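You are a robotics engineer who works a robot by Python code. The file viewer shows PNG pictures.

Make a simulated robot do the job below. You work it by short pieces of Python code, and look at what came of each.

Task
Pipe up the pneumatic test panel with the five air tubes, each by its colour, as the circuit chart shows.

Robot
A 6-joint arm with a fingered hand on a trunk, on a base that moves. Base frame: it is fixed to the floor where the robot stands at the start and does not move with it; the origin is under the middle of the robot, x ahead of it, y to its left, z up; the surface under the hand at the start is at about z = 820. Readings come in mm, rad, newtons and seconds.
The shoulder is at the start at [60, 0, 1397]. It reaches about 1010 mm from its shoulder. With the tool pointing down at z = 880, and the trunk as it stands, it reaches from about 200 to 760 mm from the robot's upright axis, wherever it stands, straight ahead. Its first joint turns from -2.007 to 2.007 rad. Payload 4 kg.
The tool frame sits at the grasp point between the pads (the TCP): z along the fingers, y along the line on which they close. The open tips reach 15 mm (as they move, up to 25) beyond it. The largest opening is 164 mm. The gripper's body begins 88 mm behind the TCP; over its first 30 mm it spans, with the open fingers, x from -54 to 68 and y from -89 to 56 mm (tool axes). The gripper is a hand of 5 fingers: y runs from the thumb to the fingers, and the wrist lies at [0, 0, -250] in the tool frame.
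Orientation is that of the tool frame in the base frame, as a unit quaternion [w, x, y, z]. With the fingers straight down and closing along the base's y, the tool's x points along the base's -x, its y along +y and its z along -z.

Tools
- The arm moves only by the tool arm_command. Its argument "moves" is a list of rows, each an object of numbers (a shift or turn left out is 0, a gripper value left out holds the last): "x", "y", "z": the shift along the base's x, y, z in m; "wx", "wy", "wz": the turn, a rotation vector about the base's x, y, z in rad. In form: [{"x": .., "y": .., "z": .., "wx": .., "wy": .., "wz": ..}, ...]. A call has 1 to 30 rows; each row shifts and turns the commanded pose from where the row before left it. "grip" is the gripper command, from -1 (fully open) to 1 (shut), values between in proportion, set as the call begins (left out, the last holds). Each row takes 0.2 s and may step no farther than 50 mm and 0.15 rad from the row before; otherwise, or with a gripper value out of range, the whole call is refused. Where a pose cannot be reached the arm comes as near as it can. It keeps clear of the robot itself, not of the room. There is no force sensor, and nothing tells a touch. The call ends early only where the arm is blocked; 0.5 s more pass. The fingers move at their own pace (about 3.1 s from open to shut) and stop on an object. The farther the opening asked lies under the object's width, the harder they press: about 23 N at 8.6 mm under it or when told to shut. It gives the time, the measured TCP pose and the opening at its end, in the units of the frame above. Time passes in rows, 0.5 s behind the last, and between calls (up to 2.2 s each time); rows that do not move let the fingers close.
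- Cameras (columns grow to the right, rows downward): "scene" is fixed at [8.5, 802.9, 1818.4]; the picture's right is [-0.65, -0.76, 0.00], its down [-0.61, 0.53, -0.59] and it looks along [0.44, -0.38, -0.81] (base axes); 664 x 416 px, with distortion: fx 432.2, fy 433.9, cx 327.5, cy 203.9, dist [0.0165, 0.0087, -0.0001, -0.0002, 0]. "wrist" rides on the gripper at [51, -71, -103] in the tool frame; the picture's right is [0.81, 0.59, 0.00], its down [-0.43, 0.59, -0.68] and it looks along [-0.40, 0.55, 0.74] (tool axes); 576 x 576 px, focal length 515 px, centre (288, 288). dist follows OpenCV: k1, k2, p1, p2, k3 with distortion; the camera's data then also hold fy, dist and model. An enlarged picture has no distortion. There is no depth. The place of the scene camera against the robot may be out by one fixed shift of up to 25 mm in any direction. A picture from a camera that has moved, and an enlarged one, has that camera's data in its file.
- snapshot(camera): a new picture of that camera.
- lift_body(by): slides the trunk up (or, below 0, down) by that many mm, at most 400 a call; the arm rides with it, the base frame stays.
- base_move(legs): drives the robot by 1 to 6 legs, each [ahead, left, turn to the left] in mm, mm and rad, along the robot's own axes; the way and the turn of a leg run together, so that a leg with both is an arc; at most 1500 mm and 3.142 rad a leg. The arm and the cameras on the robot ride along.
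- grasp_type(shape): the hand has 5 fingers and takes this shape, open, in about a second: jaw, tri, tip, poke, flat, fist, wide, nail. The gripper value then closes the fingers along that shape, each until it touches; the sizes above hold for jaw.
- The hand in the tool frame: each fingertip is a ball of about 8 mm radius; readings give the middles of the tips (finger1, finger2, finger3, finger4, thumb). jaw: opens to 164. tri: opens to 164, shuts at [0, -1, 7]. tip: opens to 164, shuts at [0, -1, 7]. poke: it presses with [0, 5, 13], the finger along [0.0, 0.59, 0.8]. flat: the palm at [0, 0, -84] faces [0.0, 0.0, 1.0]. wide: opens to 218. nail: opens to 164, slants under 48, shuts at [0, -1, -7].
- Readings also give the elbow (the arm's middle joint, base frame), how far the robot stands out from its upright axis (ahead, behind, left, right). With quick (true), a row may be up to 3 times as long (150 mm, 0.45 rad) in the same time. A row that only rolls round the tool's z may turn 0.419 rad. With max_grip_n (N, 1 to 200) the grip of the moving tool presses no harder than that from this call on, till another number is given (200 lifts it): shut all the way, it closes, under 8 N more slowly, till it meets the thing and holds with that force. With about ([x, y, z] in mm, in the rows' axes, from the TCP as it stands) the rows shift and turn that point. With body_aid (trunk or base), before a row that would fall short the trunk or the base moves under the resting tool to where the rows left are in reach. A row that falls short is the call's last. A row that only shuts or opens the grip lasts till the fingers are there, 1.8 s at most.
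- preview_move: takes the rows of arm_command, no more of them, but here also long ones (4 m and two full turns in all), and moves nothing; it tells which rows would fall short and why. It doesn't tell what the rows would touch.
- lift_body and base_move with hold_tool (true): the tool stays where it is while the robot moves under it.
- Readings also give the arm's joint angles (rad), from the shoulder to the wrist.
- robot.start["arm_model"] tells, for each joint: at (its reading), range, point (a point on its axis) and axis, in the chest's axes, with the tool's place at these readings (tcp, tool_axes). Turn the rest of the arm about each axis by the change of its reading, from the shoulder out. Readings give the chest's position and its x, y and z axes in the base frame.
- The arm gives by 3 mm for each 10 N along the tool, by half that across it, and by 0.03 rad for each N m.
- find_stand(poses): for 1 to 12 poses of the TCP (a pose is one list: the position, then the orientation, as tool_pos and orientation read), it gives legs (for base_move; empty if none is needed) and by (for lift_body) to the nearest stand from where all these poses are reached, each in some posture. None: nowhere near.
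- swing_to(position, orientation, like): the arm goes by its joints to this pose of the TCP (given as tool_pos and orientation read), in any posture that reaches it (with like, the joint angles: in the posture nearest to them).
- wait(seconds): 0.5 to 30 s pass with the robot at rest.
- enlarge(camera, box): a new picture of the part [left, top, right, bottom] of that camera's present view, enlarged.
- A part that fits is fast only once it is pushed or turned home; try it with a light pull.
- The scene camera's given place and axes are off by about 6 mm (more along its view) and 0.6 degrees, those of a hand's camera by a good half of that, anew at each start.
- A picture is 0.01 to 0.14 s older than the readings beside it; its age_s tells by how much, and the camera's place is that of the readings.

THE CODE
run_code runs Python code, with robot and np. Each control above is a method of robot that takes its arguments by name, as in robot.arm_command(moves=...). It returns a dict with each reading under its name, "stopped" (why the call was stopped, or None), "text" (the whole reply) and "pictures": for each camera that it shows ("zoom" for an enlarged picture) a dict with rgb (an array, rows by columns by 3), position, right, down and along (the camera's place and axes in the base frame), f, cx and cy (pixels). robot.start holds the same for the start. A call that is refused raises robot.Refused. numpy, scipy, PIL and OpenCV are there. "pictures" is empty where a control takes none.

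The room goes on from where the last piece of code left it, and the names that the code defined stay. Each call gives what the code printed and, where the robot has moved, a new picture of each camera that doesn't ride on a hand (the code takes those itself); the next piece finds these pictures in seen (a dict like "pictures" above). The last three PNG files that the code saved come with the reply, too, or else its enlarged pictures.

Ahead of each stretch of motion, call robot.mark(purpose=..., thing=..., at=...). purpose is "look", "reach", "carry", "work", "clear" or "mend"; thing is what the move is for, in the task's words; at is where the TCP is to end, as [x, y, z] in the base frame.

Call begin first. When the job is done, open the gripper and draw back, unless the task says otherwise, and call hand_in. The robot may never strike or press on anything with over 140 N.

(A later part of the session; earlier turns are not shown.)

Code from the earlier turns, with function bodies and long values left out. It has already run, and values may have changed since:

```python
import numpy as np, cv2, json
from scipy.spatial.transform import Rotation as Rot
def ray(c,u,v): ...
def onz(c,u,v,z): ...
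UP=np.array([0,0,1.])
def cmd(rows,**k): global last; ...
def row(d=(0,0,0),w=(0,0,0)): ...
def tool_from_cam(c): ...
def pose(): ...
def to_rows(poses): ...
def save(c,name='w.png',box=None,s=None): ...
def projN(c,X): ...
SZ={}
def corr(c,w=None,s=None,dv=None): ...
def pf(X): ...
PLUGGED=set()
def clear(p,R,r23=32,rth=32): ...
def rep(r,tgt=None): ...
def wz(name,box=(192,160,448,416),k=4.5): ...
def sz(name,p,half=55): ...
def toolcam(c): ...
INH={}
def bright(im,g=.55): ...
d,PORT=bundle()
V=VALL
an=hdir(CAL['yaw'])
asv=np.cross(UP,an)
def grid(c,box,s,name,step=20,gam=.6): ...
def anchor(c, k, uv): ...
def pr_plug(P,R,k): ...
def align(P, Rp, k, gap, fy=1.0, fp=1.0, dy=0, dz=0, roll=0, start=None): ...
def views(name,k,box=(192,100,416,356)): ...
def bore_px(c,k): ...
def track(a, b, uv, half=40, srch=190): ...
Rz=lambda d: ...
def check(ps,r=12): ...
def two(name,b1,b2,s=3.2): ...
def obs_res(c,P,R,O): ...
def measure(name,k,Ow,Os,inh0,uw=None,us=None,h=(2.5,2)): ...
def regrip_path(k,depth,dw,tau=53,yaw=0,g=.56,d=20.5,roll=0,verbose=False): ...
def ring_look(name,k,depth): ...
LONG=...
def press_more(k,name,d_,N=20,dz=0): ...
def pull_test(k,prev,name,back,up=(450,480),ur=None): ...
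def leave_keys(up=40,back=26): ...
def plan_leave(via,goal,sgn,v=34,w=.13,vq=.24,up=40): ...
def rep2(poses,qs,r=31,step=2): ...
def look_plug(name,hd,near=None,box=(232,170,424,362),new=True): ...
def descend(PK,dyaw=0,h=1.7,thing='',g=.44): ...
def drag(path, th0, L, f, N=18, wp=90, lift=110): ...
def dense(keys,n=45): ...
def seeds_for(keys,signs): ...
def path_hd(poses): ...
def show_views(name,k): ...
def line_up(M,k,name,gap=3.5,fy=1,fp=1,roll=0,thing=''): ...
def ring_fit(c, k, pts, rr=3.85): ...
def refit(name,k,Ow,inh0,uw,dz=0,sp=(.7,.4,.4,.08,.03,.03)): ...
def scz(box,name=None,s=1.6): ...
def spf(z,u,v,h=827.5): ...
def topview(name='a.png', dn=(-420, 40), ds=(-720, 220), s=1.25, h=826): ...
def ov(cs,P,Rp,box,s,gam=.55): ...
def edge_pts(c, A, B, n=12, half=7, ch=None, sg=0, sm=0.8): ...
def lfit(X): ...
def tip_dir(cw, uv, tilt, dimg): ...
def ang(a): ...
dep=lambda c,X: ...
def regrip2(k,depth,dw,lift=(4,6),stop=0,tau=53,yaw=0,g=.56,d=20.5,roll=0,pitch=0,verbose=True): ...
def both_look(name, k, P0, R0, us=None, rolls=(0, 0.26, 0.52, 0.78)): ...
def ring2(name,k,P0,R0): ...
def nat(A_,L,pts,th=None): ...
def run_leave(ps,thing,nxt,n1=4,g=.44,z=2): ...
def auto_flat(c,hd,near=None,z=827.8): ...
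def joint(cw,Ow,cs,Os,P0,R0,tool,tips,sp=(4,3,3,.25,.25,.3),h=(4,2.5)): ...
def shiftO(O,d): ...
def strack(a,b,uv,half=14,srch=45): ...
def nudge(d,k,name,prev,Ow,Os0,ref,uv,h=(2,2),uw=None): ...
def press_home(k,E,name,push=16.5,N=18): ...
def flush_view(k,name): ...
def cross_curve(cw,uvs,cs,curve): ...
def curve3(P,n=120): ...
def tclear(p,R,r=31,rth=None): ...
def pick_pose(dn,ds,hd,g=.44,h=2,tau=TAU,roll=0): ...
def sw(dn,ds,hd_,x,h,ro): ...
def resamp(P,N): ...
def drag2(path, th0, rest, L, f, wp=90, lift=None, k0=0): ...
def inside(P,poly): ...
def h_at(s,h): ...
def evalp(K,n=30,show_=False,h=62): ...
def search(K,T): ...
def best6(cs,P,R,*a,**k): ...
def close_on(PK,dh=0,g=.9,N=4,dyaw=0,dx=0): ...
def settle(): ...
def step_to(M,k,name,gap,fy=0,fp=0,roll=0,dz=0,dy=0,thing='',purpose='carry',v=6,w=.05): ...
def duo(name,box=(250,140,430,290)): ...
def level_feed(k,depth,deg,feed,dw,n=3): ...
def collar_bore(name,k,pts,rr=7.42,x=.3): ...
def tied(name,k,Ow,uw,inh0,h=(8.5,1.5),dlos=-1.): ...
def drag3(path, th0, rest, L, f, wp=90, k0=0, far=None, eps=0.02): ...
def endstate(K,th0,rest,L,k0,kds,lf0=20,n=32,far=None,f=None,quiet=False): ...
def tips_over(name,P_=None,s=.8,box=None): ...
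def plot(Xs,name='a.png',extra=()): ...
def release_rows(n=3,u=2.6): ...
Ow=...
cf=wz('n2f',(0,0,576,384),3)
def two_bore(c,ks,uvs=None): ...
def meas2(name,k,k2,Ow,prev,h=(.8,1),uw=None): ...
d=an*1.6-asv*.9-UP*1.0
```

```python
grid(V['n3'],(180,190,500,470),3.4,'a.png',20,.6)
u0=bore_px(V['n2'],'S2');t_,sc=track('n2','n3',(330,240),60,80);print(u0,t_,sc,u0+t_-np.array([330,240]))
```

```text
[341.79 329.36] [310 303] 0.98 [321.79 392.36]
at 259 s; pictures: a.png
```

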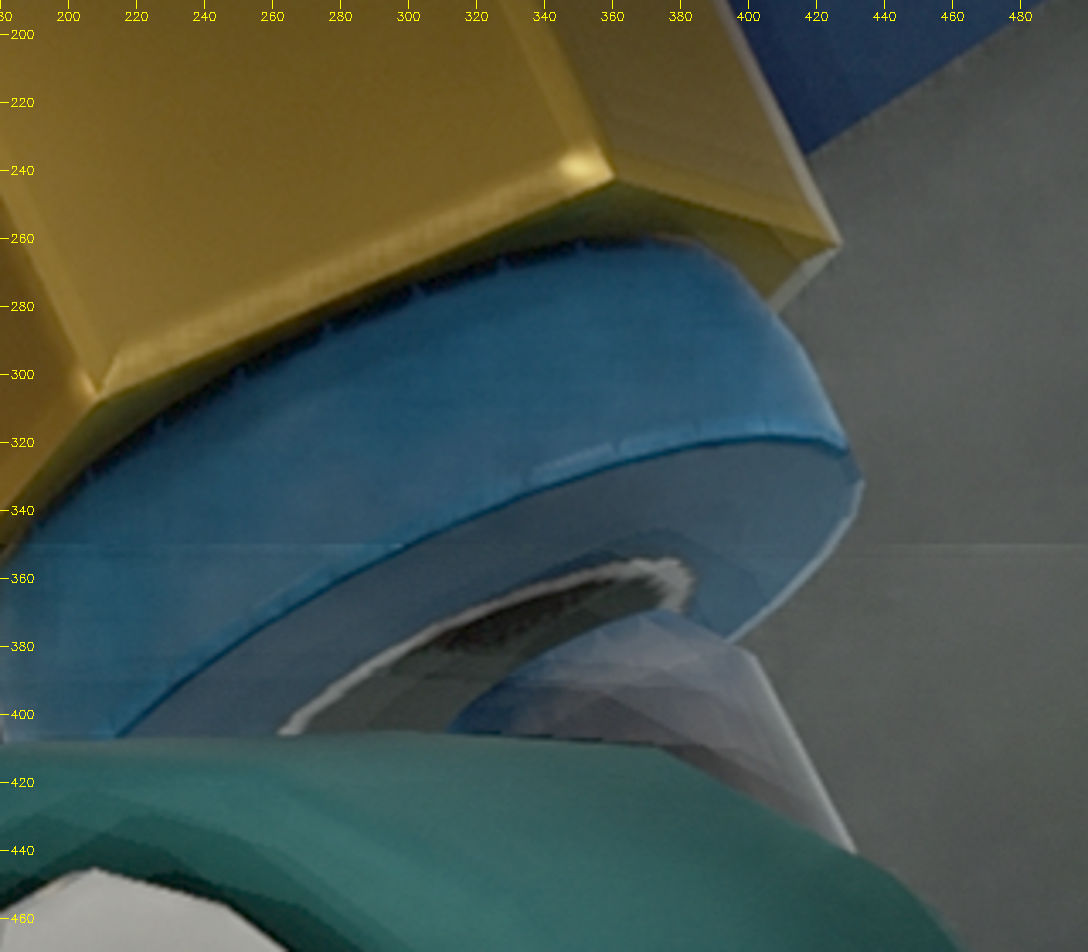

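```python
uw=ring_fit(V['n3'],'S2',[(262,405),(285,386),(320,367),(350,357),(372,354),(384,361),(381,370)]);print(uw)
M=meas2('n3','S2','VP',Ow,'n2',uw=uw);print(V['n2']['read'][0],V['n3']['read'][0],pf(V['n3']['read'][0])-pf(V['n2']['read'][0]))
```

```text
ring res [2.2 0.9 0.6 0.5 0.7 1.1 2.2]
[321.87 387.72]
[array([768.9, 532.4]), array([1425.4,  116.3])]
offset [-0.94  0.19  0.03] dlos -0.22 miss [np.float64(0.04), np.float64(0.04)] los [ 0.28  0.36 -0.89]
bore px [321.9 387.7] offset [-0.9  0.3 -0.2]
res [ 0.1  0.1 -0.5 -0.3  0.8 -0.  -0.5  0.  -0.1  0.7 -0.1 -0.2 -0.   0.   0.3 -0.4 -0.3  0.   0.  -0.1 -0.  -0.  -0.  -0.  -0.8  0.4]
sd [0.22 0.39 0.97 0.01 0.02 0.01 0.95] dlos -0.02
tip rel port (in,left,up) [-0.7 -1.4 -0.1] yaw(left+),pitch(down+),roll [ 0.  -3.8 -0.3]
front(level frame) [ 17.87   0.38 -10.14] tip [31.15  0.12 -7.77] yaw,pitch(down+),roll [ -1.1  -10.13  -0.53]
   finger 1 in plug frame [-19.9  -14.18   1.43]
   finger 2 in plug frame [-19.87  12.64   1.04]
   finger 4 in plug frame [-3.9  -0.26 16.42]
with range: tip rel port (in,left,up) [-0.7 -1.4  0.1] yaw(left+),pitch(down+),roll [ 0.  -3.8 -0.3]
[474.9 673.6 886.8] [476.3 672.1 885.8] [[ 0.76 -1.91 -1.  ]]
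at 259 s; pictures: a.png
```

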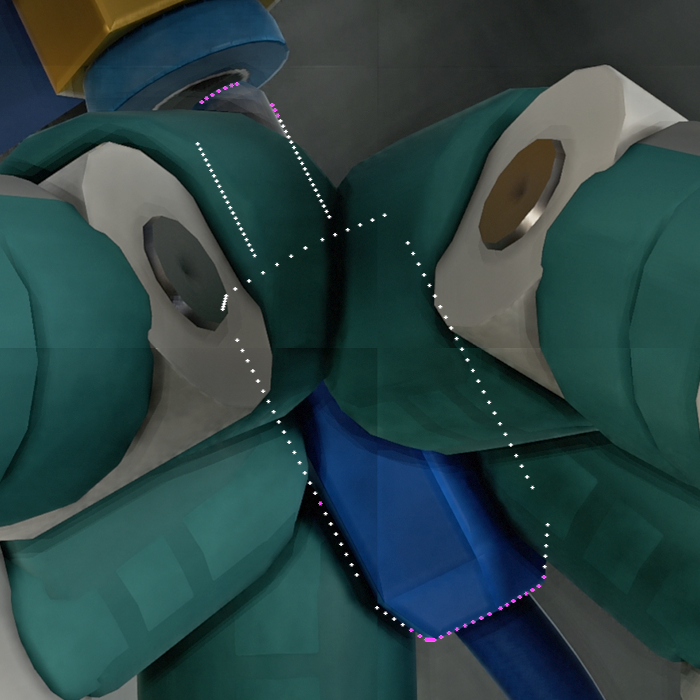

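```python
robot.mark(purpose='work',thing='put the stem into '+LONG['S2'],at=(pose()[0]+an*3).tolist())
r=cmd([row(asv*1.1),row(an*1.0),row(an*1.6)]);settle();views('n4','S2');print(r['fingertips'][1:3],track('n1','n4',(620,1050),40,30))
t_,sc=track('n3','n4',(300,250),50,90);print(t_,sc);grid(V['n4'],(180,190,500,470),3.4,'b.png',20,.6)
uw4=uw+t_-np.array([300,250]);print(uw4)
```

```text
[[13.4, 10.4, 6.6], [-13.4, 10.4, 7.5]] (array([ 620, 1050]), 0.97)
[345 267] 1.0
[366.87 404.72]
at 260 s; pictures: scene, b.png
```

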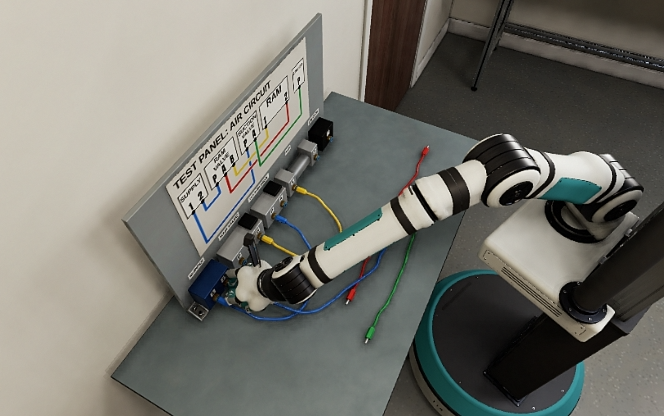

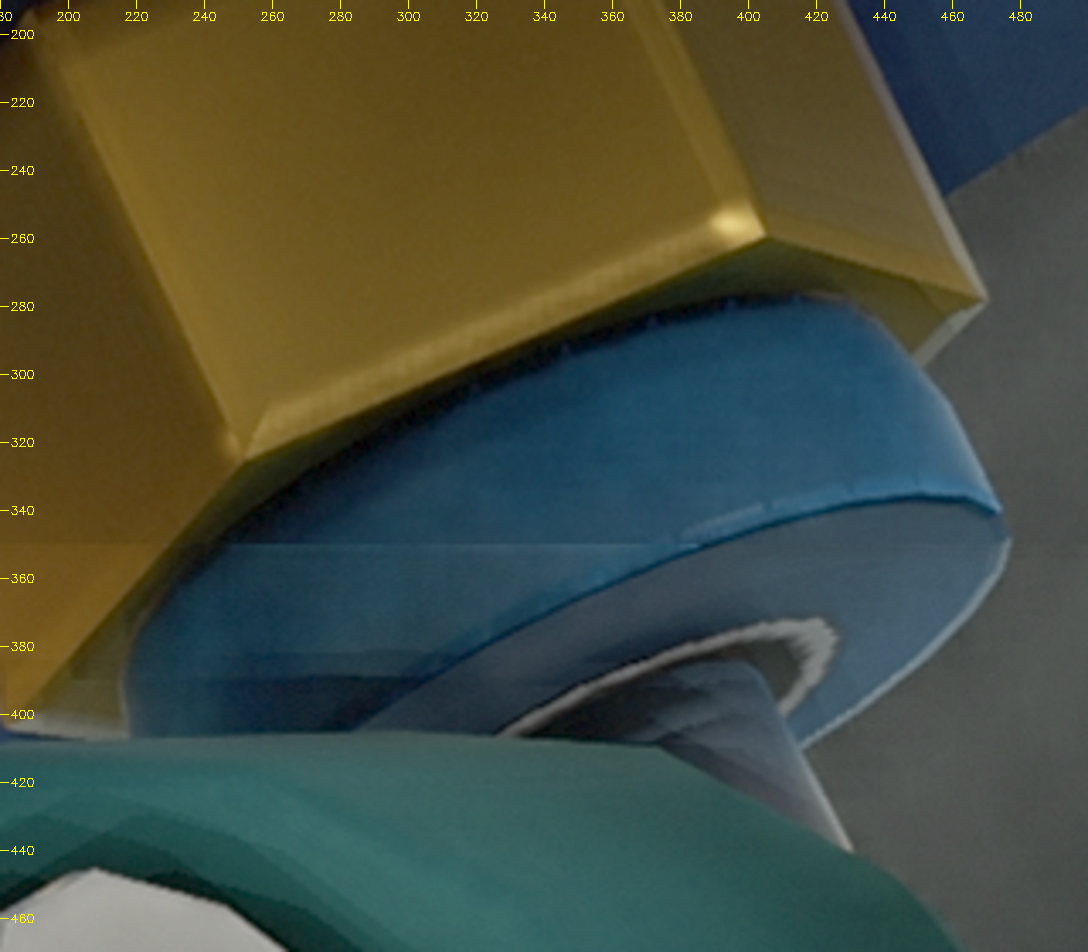

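```python
M=meas2('n4','S2','VP',Ow,'n3',uw=uw4);print(pf(V['n4']['read'][0])-pf(V['n3']['read'][0]))
```

```text
[array([795.9, 542.6]), array([1465.9,  124.1])]
offset [-1.76 -1.32 -0.19] dlos -0.74 miss [np.float64(0.01), np.float64(0.01)] los [ 0.26  0.35 -0.9 ]
bore px [366.9 404.7] offset [-1.6 -1.1 -0.9]
res [ 0.1  0.1 -0.5 -0.3  0.8 -0.  -0.5  0.  -0.1  0.7 -0.1 -0.2 -0.   0.   0.3 -0.4 -0.3  0.   0.  -0.   0.  -0.  -0.  -0.  -0.8  0.4]
sd [0.2  0.38 0.97 0.01 0.02 0.01 0.95] dlos -0.0
tip rel port (in,left,up) [ 1.8  1.  -1. ] yaw(left+),pitch(down+),roll [ 0.1 -3.8 -0.3]
front(level frame) [ 17.87   0.38 -10.14] tip [31.15  0.12 -7.77] yaw,pitch(down+),roll [ -1.1  -10.14  -0.53]
   finger 1 in plug frame [-19.9  -14.18   1.43]
   finger 2 in plug frame [-19.87  12.63   1.05]
   finger 4 in plug frame [-3.9  -0.26 16.43]
with range: tip rel port (in,left,up) [ 1.6  0.7 -0.3] yaw(left+),pitch(down+),roll [ 0.1 -3.8 -0.3]
[[ 3.78  2.28 -1.  ]]
at 260 s; pictures: a.png
```

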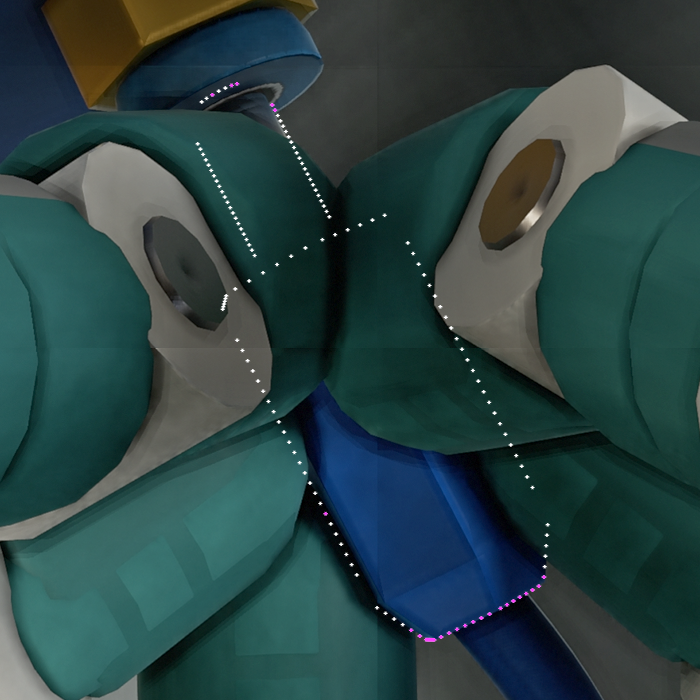

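```python
P,Rp,p,R,dw=M;g=align(P,Rp,'S2',-8.0,0,.55,dy=.3,dz=0,start=(p,R));d=g[0]-p;rv=Rot.from_matrix(g[1]@R.T).as_rotvec();print(pf(PORT['S1']+d)[0].round(1),rv.round(3))
dn_=an*(d@an);dl_=d-dn_;rows=[row(dn_*a+dl_*b,rv*b) for a,b in((.15,.4),(.25,.4),(.3,.2),(.3,0))]
robot.mark(purpose='work',thing='put the stem into '+LONG['S2'],at=g[0].tolist());r=cmd(rows);settle();views('n5','S2');print(r['fingertips'][1:3],track('n1','n5',(620,1050),40,40))
t_,sc=track('n4','n5',(330,230),50,160);print(t_,sc,pf(V['n5']['read'][0])-pf(V['n4']['read'][0]));save(bright(V['n5']['rgb'],.7),'a.png',s=.7)
cf=wz('n5f',(0,0,576,384),3);print(bore_px(cf,'VP'));cw,dw=anchor(cf,'VP',bore_px(cf,'VP'));p,R=tool_from_cam(cf);pr_plug(p+dw+R@INH['n4'][0],R@INH['n4'][1],'S2')
```

```text
[ 6.8 -0.4  1.4] [-0.01  0.03  0.  ]
[[13.4, 10.4, 6.6], [-13.3, 11.0, 6.6]] (array([ 630, 1063]), 0.9)
[360 308] 0.96 [[ 4.23 -1.    1.7 ]]
[1483.42  173.22]
tip rel port (in,left,up) [ 6.   0.2 -1.3] yaw(left+),pitch(down+),roll [-0.1 -1.6 -0.5]
at 262 s; pictures: scene, a.png
```

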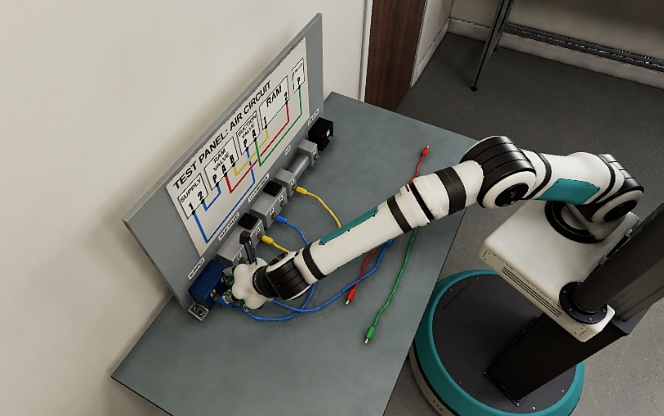

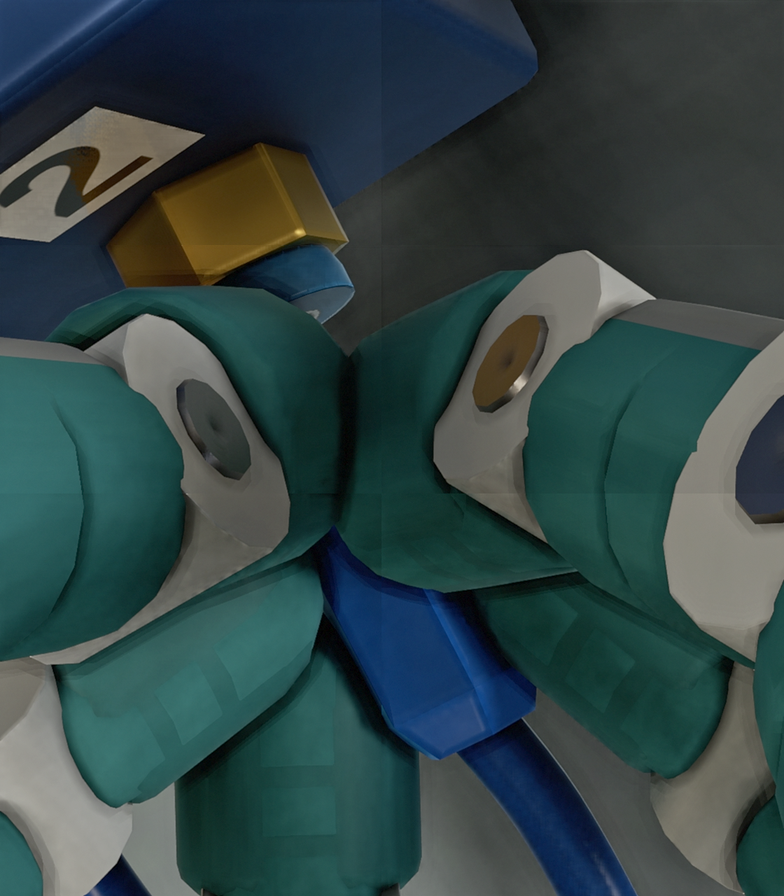

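```python
def depth_now(name,k,k2,ref):
    cf=wz(name+'f',(0,0,576,384),3);cw,dw=anchor(cf,k2,bore_px(cf,k2));p,R=tool_from_cam(cf);t_,sc=track(ref,name,(620,1050),40,90);c=toolcam(V[name]);X=INH[ref][0]-INH[ref][1][:,0]*27
    d=(X-c['position'])@c['along'];sh=(t_-np.array([620,1050]))*d/c['f'];e=INH[ref][1].T@(c['right']*sh[0]+c['down']*sh[1]);print('rear shift in plug frame',e.round(1),sc)
    P=p+dw+R@(INH[ref][0]+INH[ref][1][:,0]*e[0]);pr_plug(P,R@INH[ref][1],k);return P,R@INH[ref][1],p+dw,R,p+dw-pose()[0]
r=cmd([row(UP*1.2),row(an*.7),row(an*.8)]);settle();views('n6','S2');print(r['fingertips'][1:3],pf(V['n6']['read'][0])-pf(V['n5']['read'][0]));M6=depth_now('n6','S2','VP','n4');save(np.hstack([bright(V[n]['rgb'][100:1150,100:900],.7) for n in('n5','n6')]),'a.png',s=.8)
```

```text
[[13.4, 10.4, 6.6], [-13.3, 11.0, 6.6]] [[ 2.21 -1.5   1.5 ]]
rear shift in plug frame [-0.7 -0.1 -0. ] 0.96
tip rel port (in,left,up) [7.2 0.1 0.6] yaw(left+),pitch(down+),roll [-0.2 -1.6 -0.6]
at 262 s; pictures: scene, a.png
```

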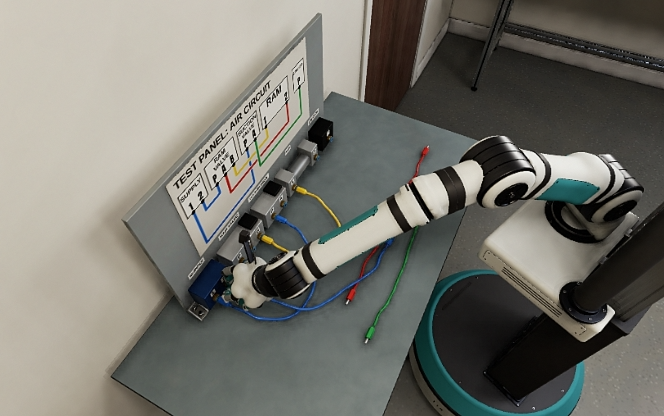

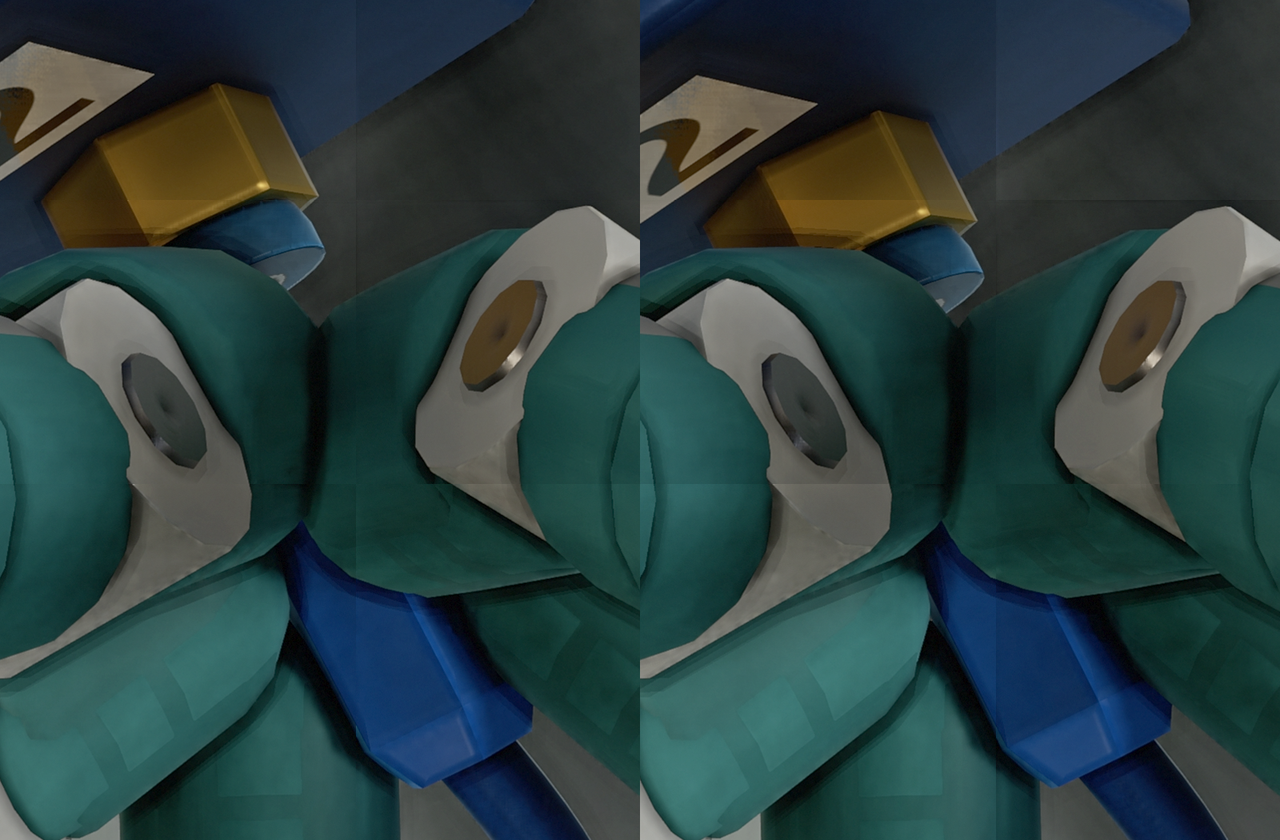

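```python
P,Rp,p,R,dw=M6;print([clear(p+an*x,R,16,12) for x in(0,6.3,9,12)])
robot.mark(purpose='work',thing='press the tube home in '+LONG['S2'],at=(p+an*6.3).tolist())
r=cmd([row(an*2)]*4);settle();views('n7','S2');print(r['fingertips'],pf(V['n7']['read'][0])-pf(V['n6']['read'][0]));M7=depth_now('n7','S2','VP','n4');save(np.hstack([bright(V[n]['rgb'][100:1150,100:900],.7) for n in('n6','n7')]),'a.png',s=.8);save(bright(SZ['n7']['rgb'],.7),'b.png',s=1.5)
```

```text
[(np.float64(3.7), 'th', 'S2'), (np.float64(-0.4), 'th', 'S2'), (np.float64(-1.3), 'th', 'S2'), (np.float64(-1.5), 'th', 'S2')]
[[10.4, -2.9, 5.3], [11.9, 10.0, 6.3], [-12.1, 11.2, 5.9], [-9.7, -3.5, 5.9], [-0.4, -11.5, 4.5]] [[6.77 1.13 2.1 ]]
Traceback (most recent call last):
  File "code300", line 3, in <module>
    r=cmd([row(an*2)]*4);settle();views('n7','S2');print(r['fingertips'],pf(V['n7']['read'][0])-pf(V['n6']['read'][0]));M7=depth_now('n7','S2','VP','n4');save(np.hstack([bright(V[n]['rgb'][100:1150,100:900],.7) for n in('n6','n7')]),'a.png',s=.8);save(bright(SZ['n7']['rgb'],.7),'b.png',s=1.5)
                                                                                                                           ~~~~~~~~~^^^^^^^^^^^^^^^^^^^^^
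  File "code299", line 2, in depth_now
    cf=wz(name+'f',(0,0,576,384),3);cw,dw=anchor(cf,k2,bore_px(cf,k2));p,R=tool_from_cam(cf);t_,sc=track(ref,name,(620,1050),40,90);c=toolcam(V[name]);X=INH[ref][0]-INH[ref][1][:,0]*27
                                          ~~~~~~^^^^^^^^^^^^^^^^^^^^^^
  File "code83", line 3, in anchor
    d=corr(c);o,dr=ray(d,*uv);X=PORT[k];d['position']=X-dr*((X-o)@dr);return d,d['position']-o
                   ~~~^^^^^^^
TypeError: Value after * must be an iterable, not NoneType
at 264 s; pictures: scene, 2128_zoom.png, 2129_zoom.png, 2130_zoom.png
```

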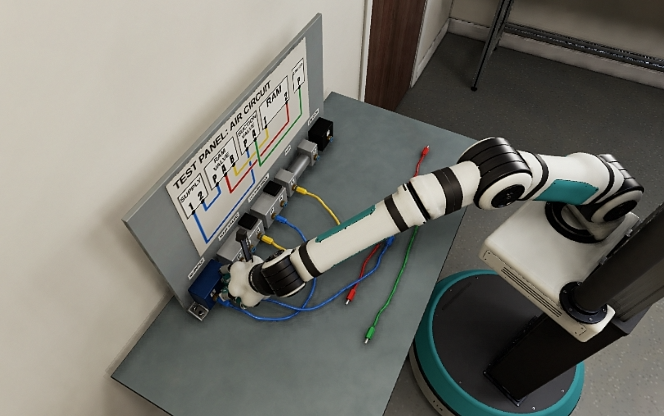

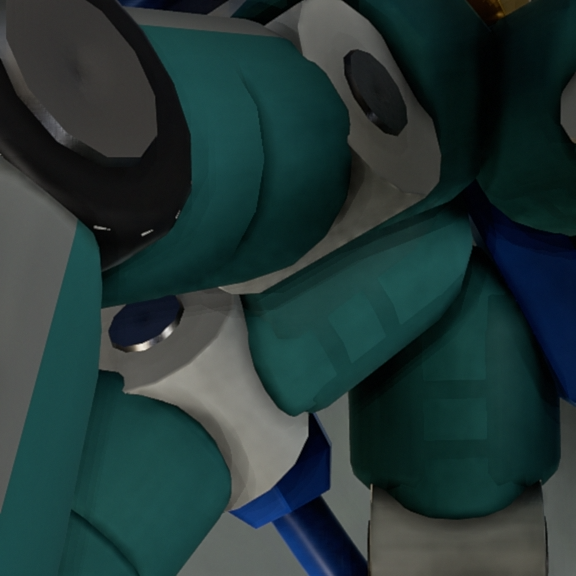

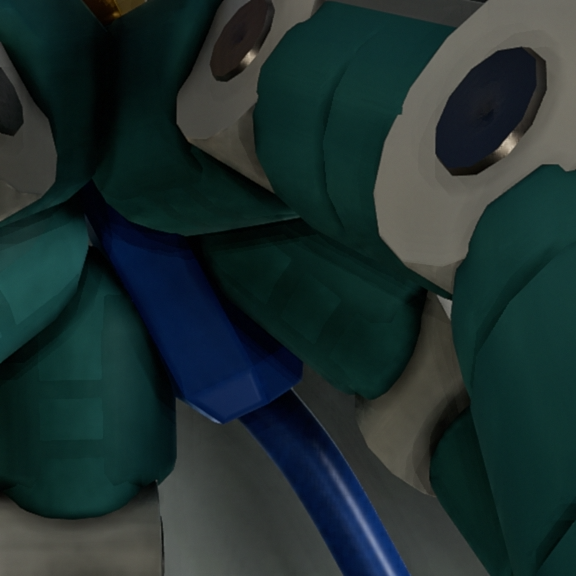

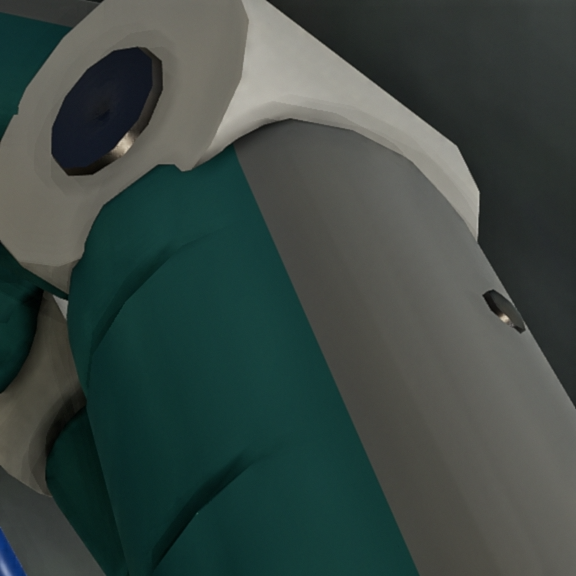

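```python
def depth_now(name,k,ref,dw0):
    p,R=tool_from_cam(V[name]);p=V[name]['read'][0]*.5+p*.5+dw0;t_,sc=track(ref,name,(620,1050),40,130);c=toolcam(V[name]);X=INH[ref][0]-INH[ref][1][:,0]*27
    d=(X-c['position'])@c['along'];sh=(t_-np.array([620,1050]))*d/c['f'];e=INH[ref][1].T@(c['right']*sh[0]+c['down']*sh[1]);print('rear shift in plug frame',e.round(1),sc)
    P=p+R@(INH[ref][0]+INH[ref][1][:,0]*e[0]);pr_plug(P,R@INH[ref][1],k);return P,R@INH[ref][1],p,R,p-pose()[0]
print(pf(PORT['S1']+M6[4]).round(1));M7=depth_now('n7','S2','n4',-an*1.3-asv*.3)
save(np.hstack([bright(V[n]['rgb'][100:1250,100:900],.7) for n in('n6','n7')]),'a.png',s=.8);save(bright(SZ['n7']['rgb'],.7),'b.png',s=1.5)
t_,sc=track('n6','n7',(330,280),50,160);print(t_,sc)
```

```text
[[-1.   0.2 -0.2]]
rear shift in plug frame [-6.8 -1.4 -0.7] 0.67
tip rel port (in,left,up) [7.3 0.6 1.3] yaw(left+),pitch(down+),roll [-0.3 -1.5 -0.5]
[449 374] 0.66
at 264 s; pictures: a.png, b.png
```

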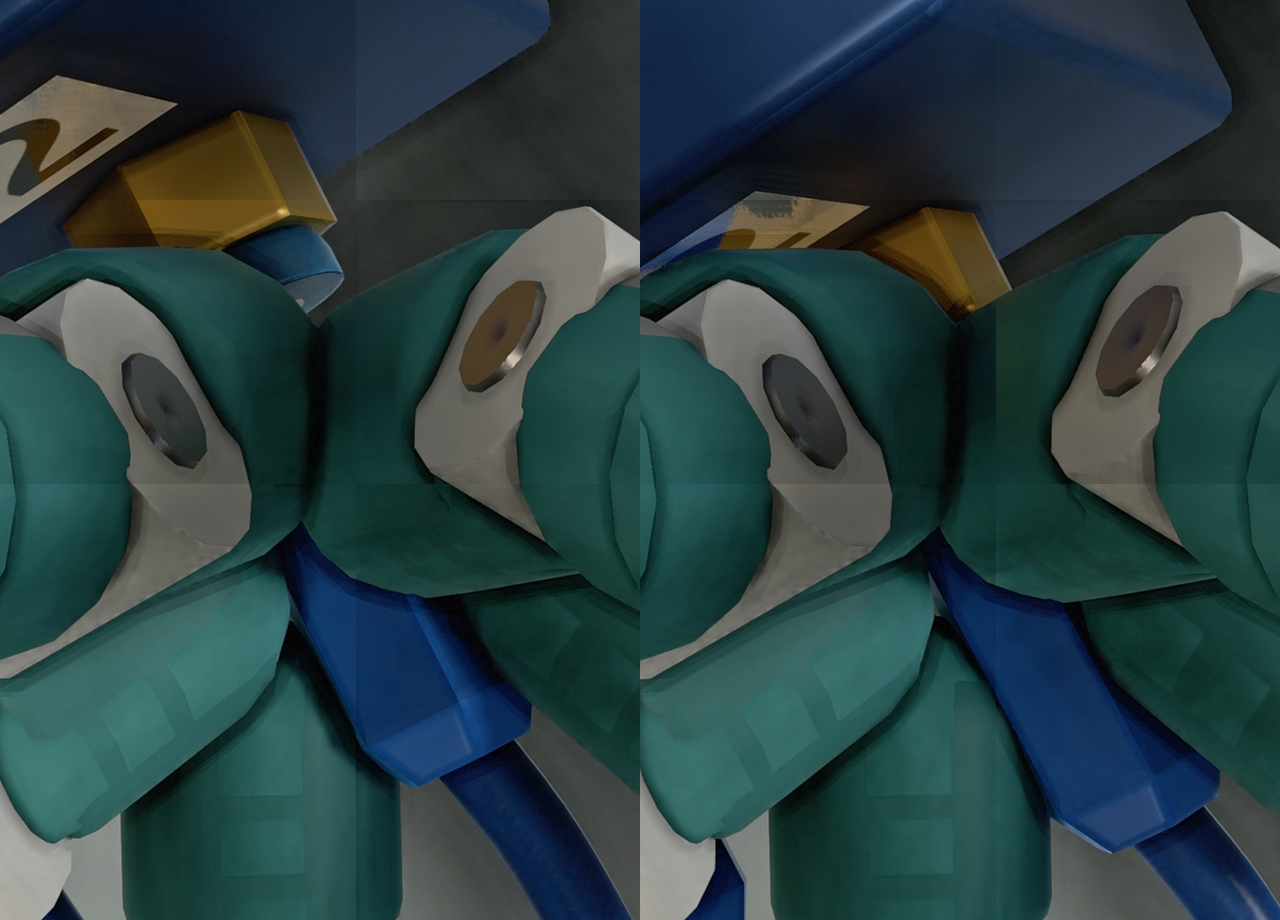

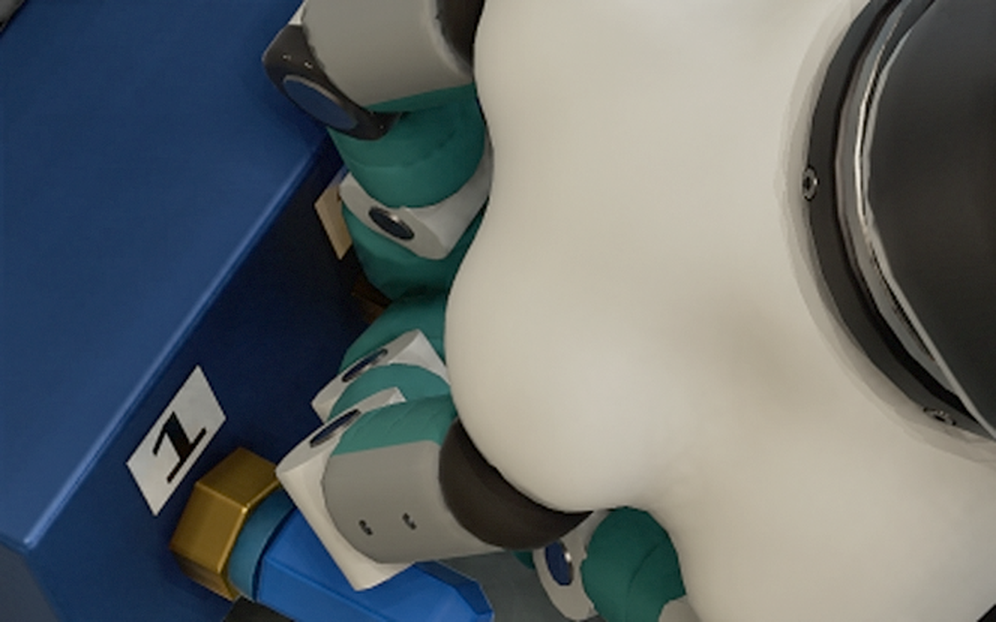

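```python
ps,goal,ok=regrip2('S2',7.3,M7[4]+an*3,lift=(6.5,11.5),stop=0,tau=51,yaw=5,g=.6,roll=5,pitch=2);print([tclear(P_[0]+M7[4]+an*3,P_[1],24.4)[:2] for P_ in ps])
```

```text
[ 2.44 -0.73  1.21] 0.0 (np.float64(-0.5), 'th', 'S2') [-10.  -7.   2.]
[ 2.42 -0.72  1.23] 0.0 (np.float64(1.4), 'th', 'box0') [-13. -10.   5.]
[ 2.36 -0.68  1.29] 0.0 (np.float64(-0.9), 'th', 'box0') [-18. -13.   7.]
[ 2.3  -0.64  1.35] 0.0 (np.float64(0.3), 'th', 'box0') [-22. -14.   5.]
[ 2.19 -0.59  1.47] 0.0 (np.float64(6.1), 'th', 'box0') [-26. -14.   4.]
[ 2.04 -0.55  1.63] 0.0 (np.float64(12.1), 'f4', 'S1') [-32. -14.  -0.]
[ 1.89 -0.52  1.78] 0.0 (np.float64(7.1), 'f4', 'S1') [-32. -14.  -8.]
[ 1.82 -0.51  1.85] 0.0 (np.float64(3.8), 'f4', 'S1') [-31. -14. -14.]
[ 1.78 -0.51  1.89] 0.0 (np.float64(2.3), 'f4', 'S1') [-31. -14. -17.]
9 rows (np.float64(-0.9), 'th', 'box0') [ 1.78 -0.51  1.89] every row is in reach

[(np.float64(5.2), 'f3'), (np.float64(9.0), 'f3'), (np.float64(12.0), 'f3'), (np.float64(11.9), 'f3'), (np.float64(11.4), 'f3'), (np.float64(9.2), 'f3'), (np.float64(4.3), 'f3'), (np.float64(0.9), 'f3'), (np.float64(-0.7), 'f3')]
at 264 s; pictures: scene
```

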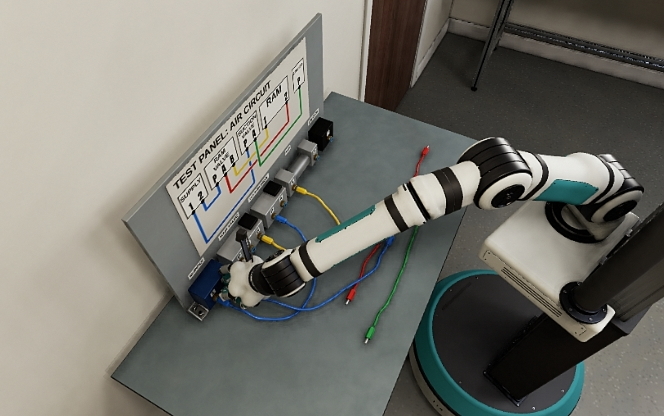

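```python
ps=[ps[0]]+[(P_[0]-an*s_,P_[1]) for P_,s_ in zip(ps[1:],[.5,2,2,1,0,0,0,0])]
robot.mark(purpose='reach',thing='second blue tube: ring grip on its plug in '+LONG['S2'],at=goal[0].tolist())
r=cmd(to_rows(ps),grip=.6,max_grip_n=4);rep(r,goal);settle();E=ring_look('n8','S2',7.3);sz('n8',PORT['S2']-an*6,28);save(bright(SZ['n8']['rgb'],.7),'b.png',s=1.3)
```

```text
t 265.6 stop None tcp [692.62 445.82 880.2 ] cam-tcp [692.61 444.33 880.2 ] w 32.9 q [-1.19, 0.88, 0.0, 1.37, 1.765, -0.51, 1.902]
 tips [13.6, 19.4, 6.0] [-14.3, 20.5, 6.2] [0.3, -24.9, 7.1]
 err [ 2.58 -1.16 -1.93] rot(mrad) [-7.27 -4.84  0.94]
score 64 centre off [-0.2 -0.2 -0.1] tip rel port (in,left,up) [ 8.3 -0.4 -0.3] yaw(left+),pitch(down+),roll [ 1.9 -0.7  0.3]
at 266 s; pictures: scene, a.png, b.png
```

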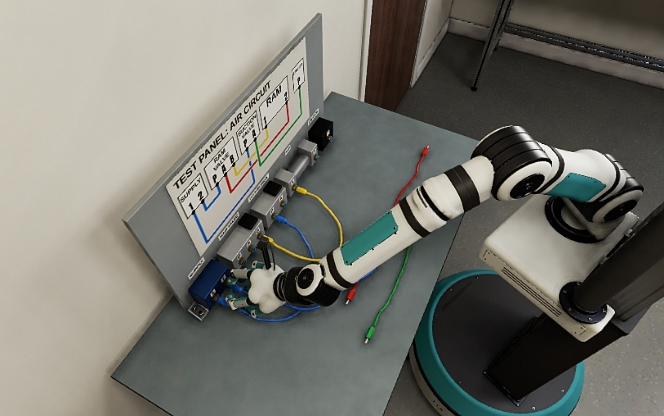

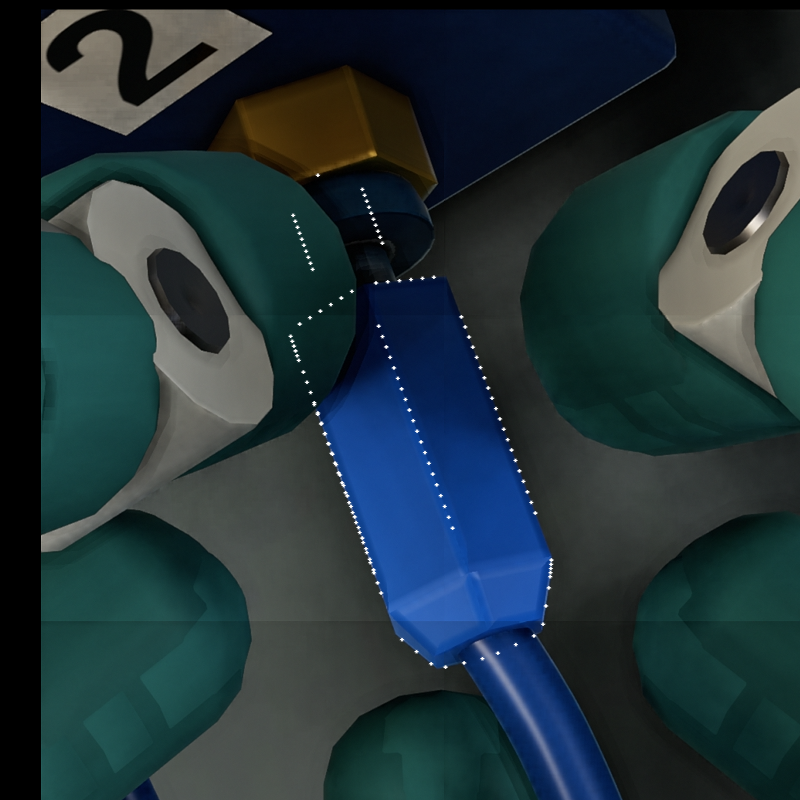

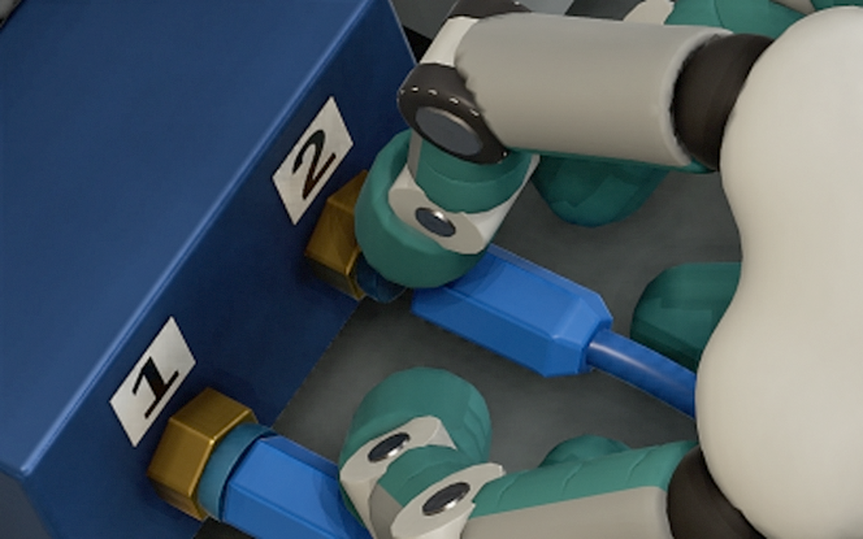

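```python
d=press_home('S2',E,'n9')
```

```text
t 268.8 stop None tcp [699.66 446.44 882.  ] cam-tcp [700.63 445.96 883.4 ] w 11.4 q [-1.182, 0.899, 0.0, 1.328, 1.815, -0.506, 1.84]
 tips [9.1, 12.7, 6.0] [-9.3, 10.8, 5.5] [0.1, -8.0, 3.7]
[[10.4, -2.0, 6.3], [9.1, 12.7, 6.0], [-9.3, 10.8, 5.5], [-8.1, -2.0, 6.5], [0.1, -8.0, 3.7]] moved [8.  1.7 3.2] asked [16.6  0.9  1.8]
at 269 s; pictures: scene, a.png
```

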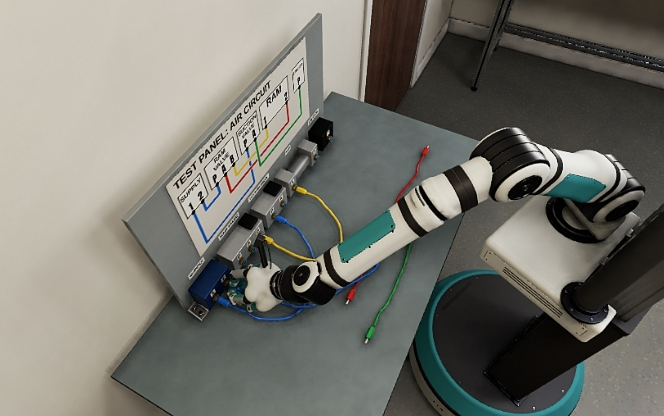

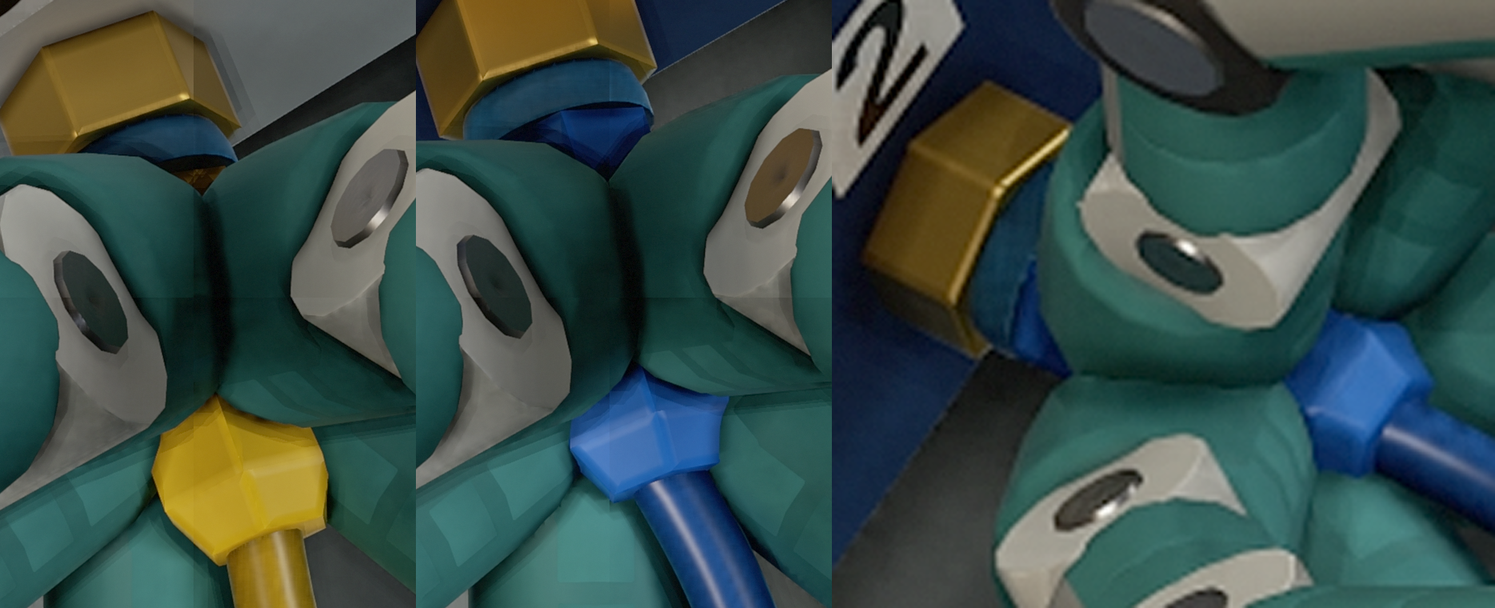

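```python
pull_test('S2','n9','n10',12.6,(500,490),(540,1020))
```

```text
moved [-3.2  0.4  0.1] of -12.6
port px [-15 -17] 0.99 plug px [-12 -21] 0.99
at 270 s; pictures: scene, a.png
```

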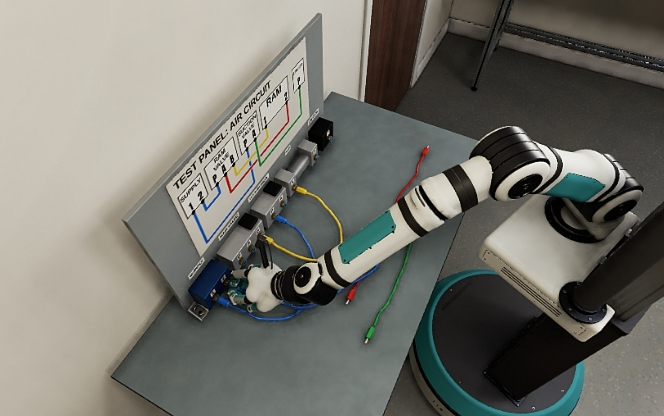

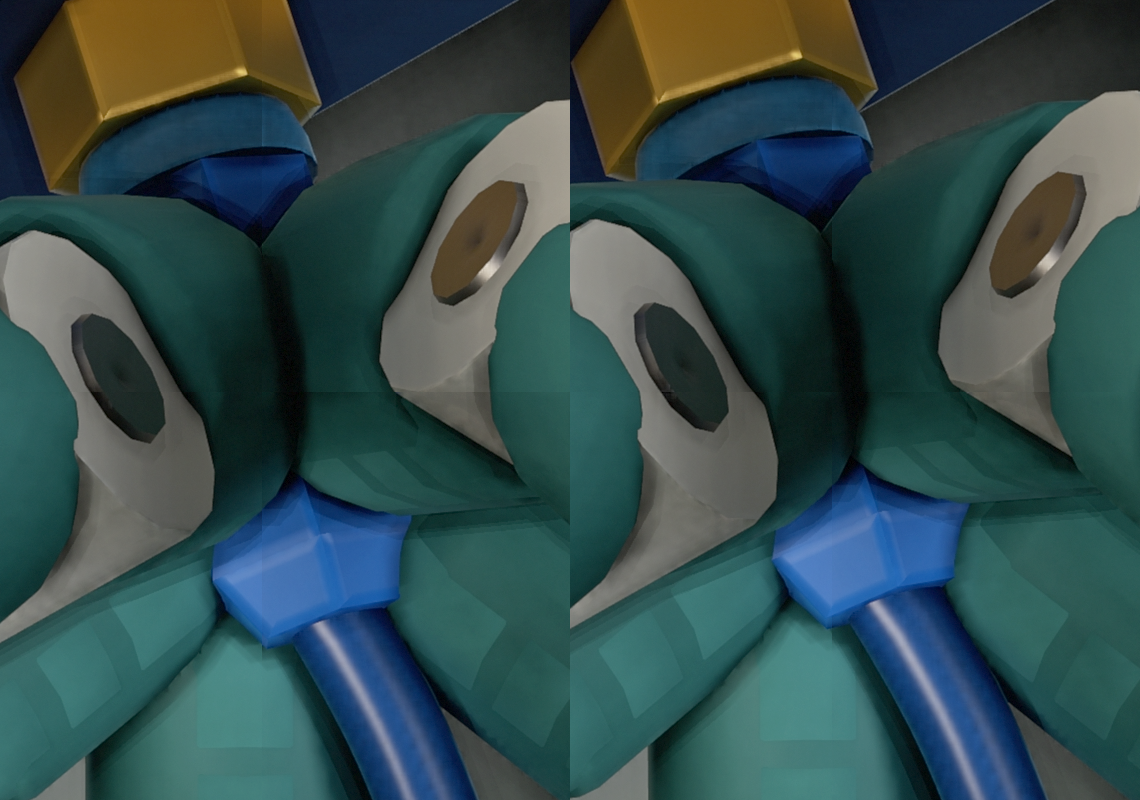

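```python
PLUGGED.add('S2');topview('b.png');z4=scz((330,205,420,262),'a.png',1.7)
```

```text
at 270 s; pictures: b.png, a.png
```

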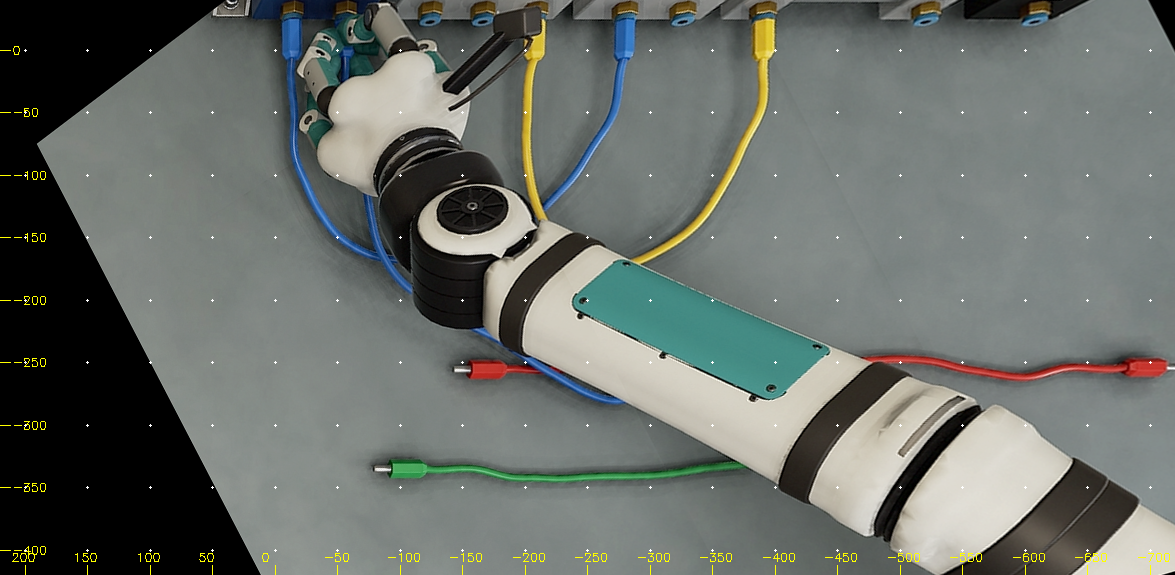

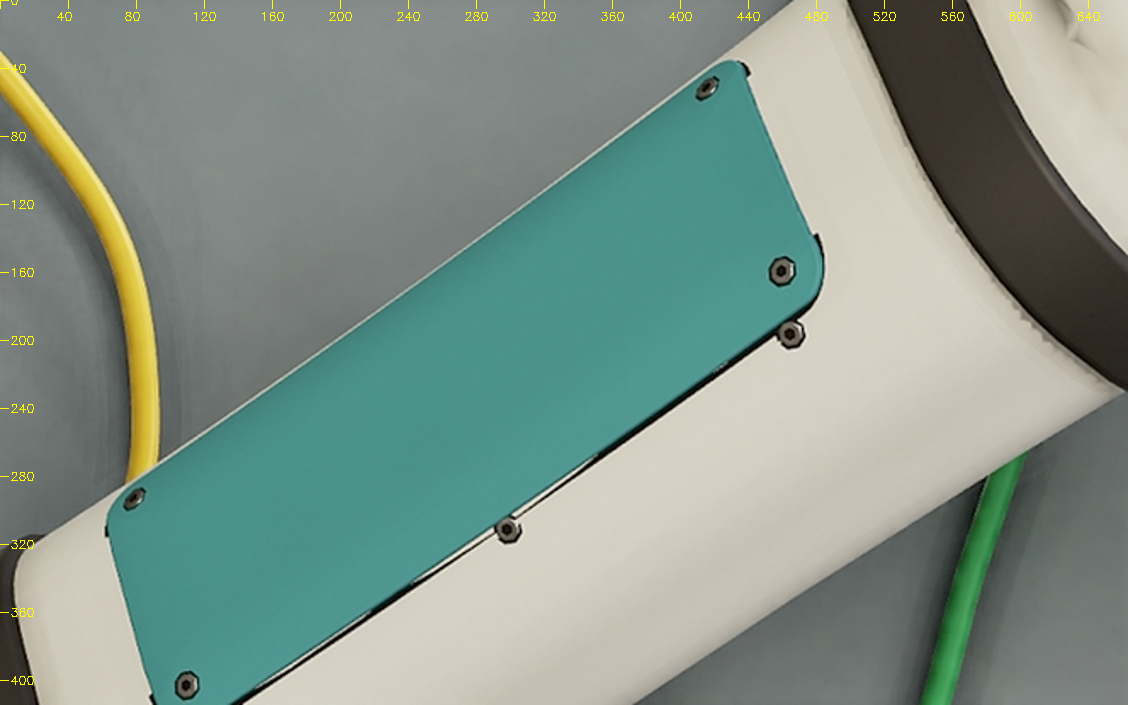

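```python
c0=robot.snapshot(camera='scene')['pictures']['scene'];c0['cam']='scene'
for uv in((388,242),(382,252),(378,262),(372,272)): print(uv,pf(onz(corr(c0),*uv,827))[0].round(0))
```

```text
(388, 242) [-278. -347.  -49.]
(382, 252) [-276. -312.  -49.]
(378, 262) [-278. -281.  -49.]
(372, 272) [-276. -248.  -49.]
at 270 s; pictures: none, as the robot has not moved
```

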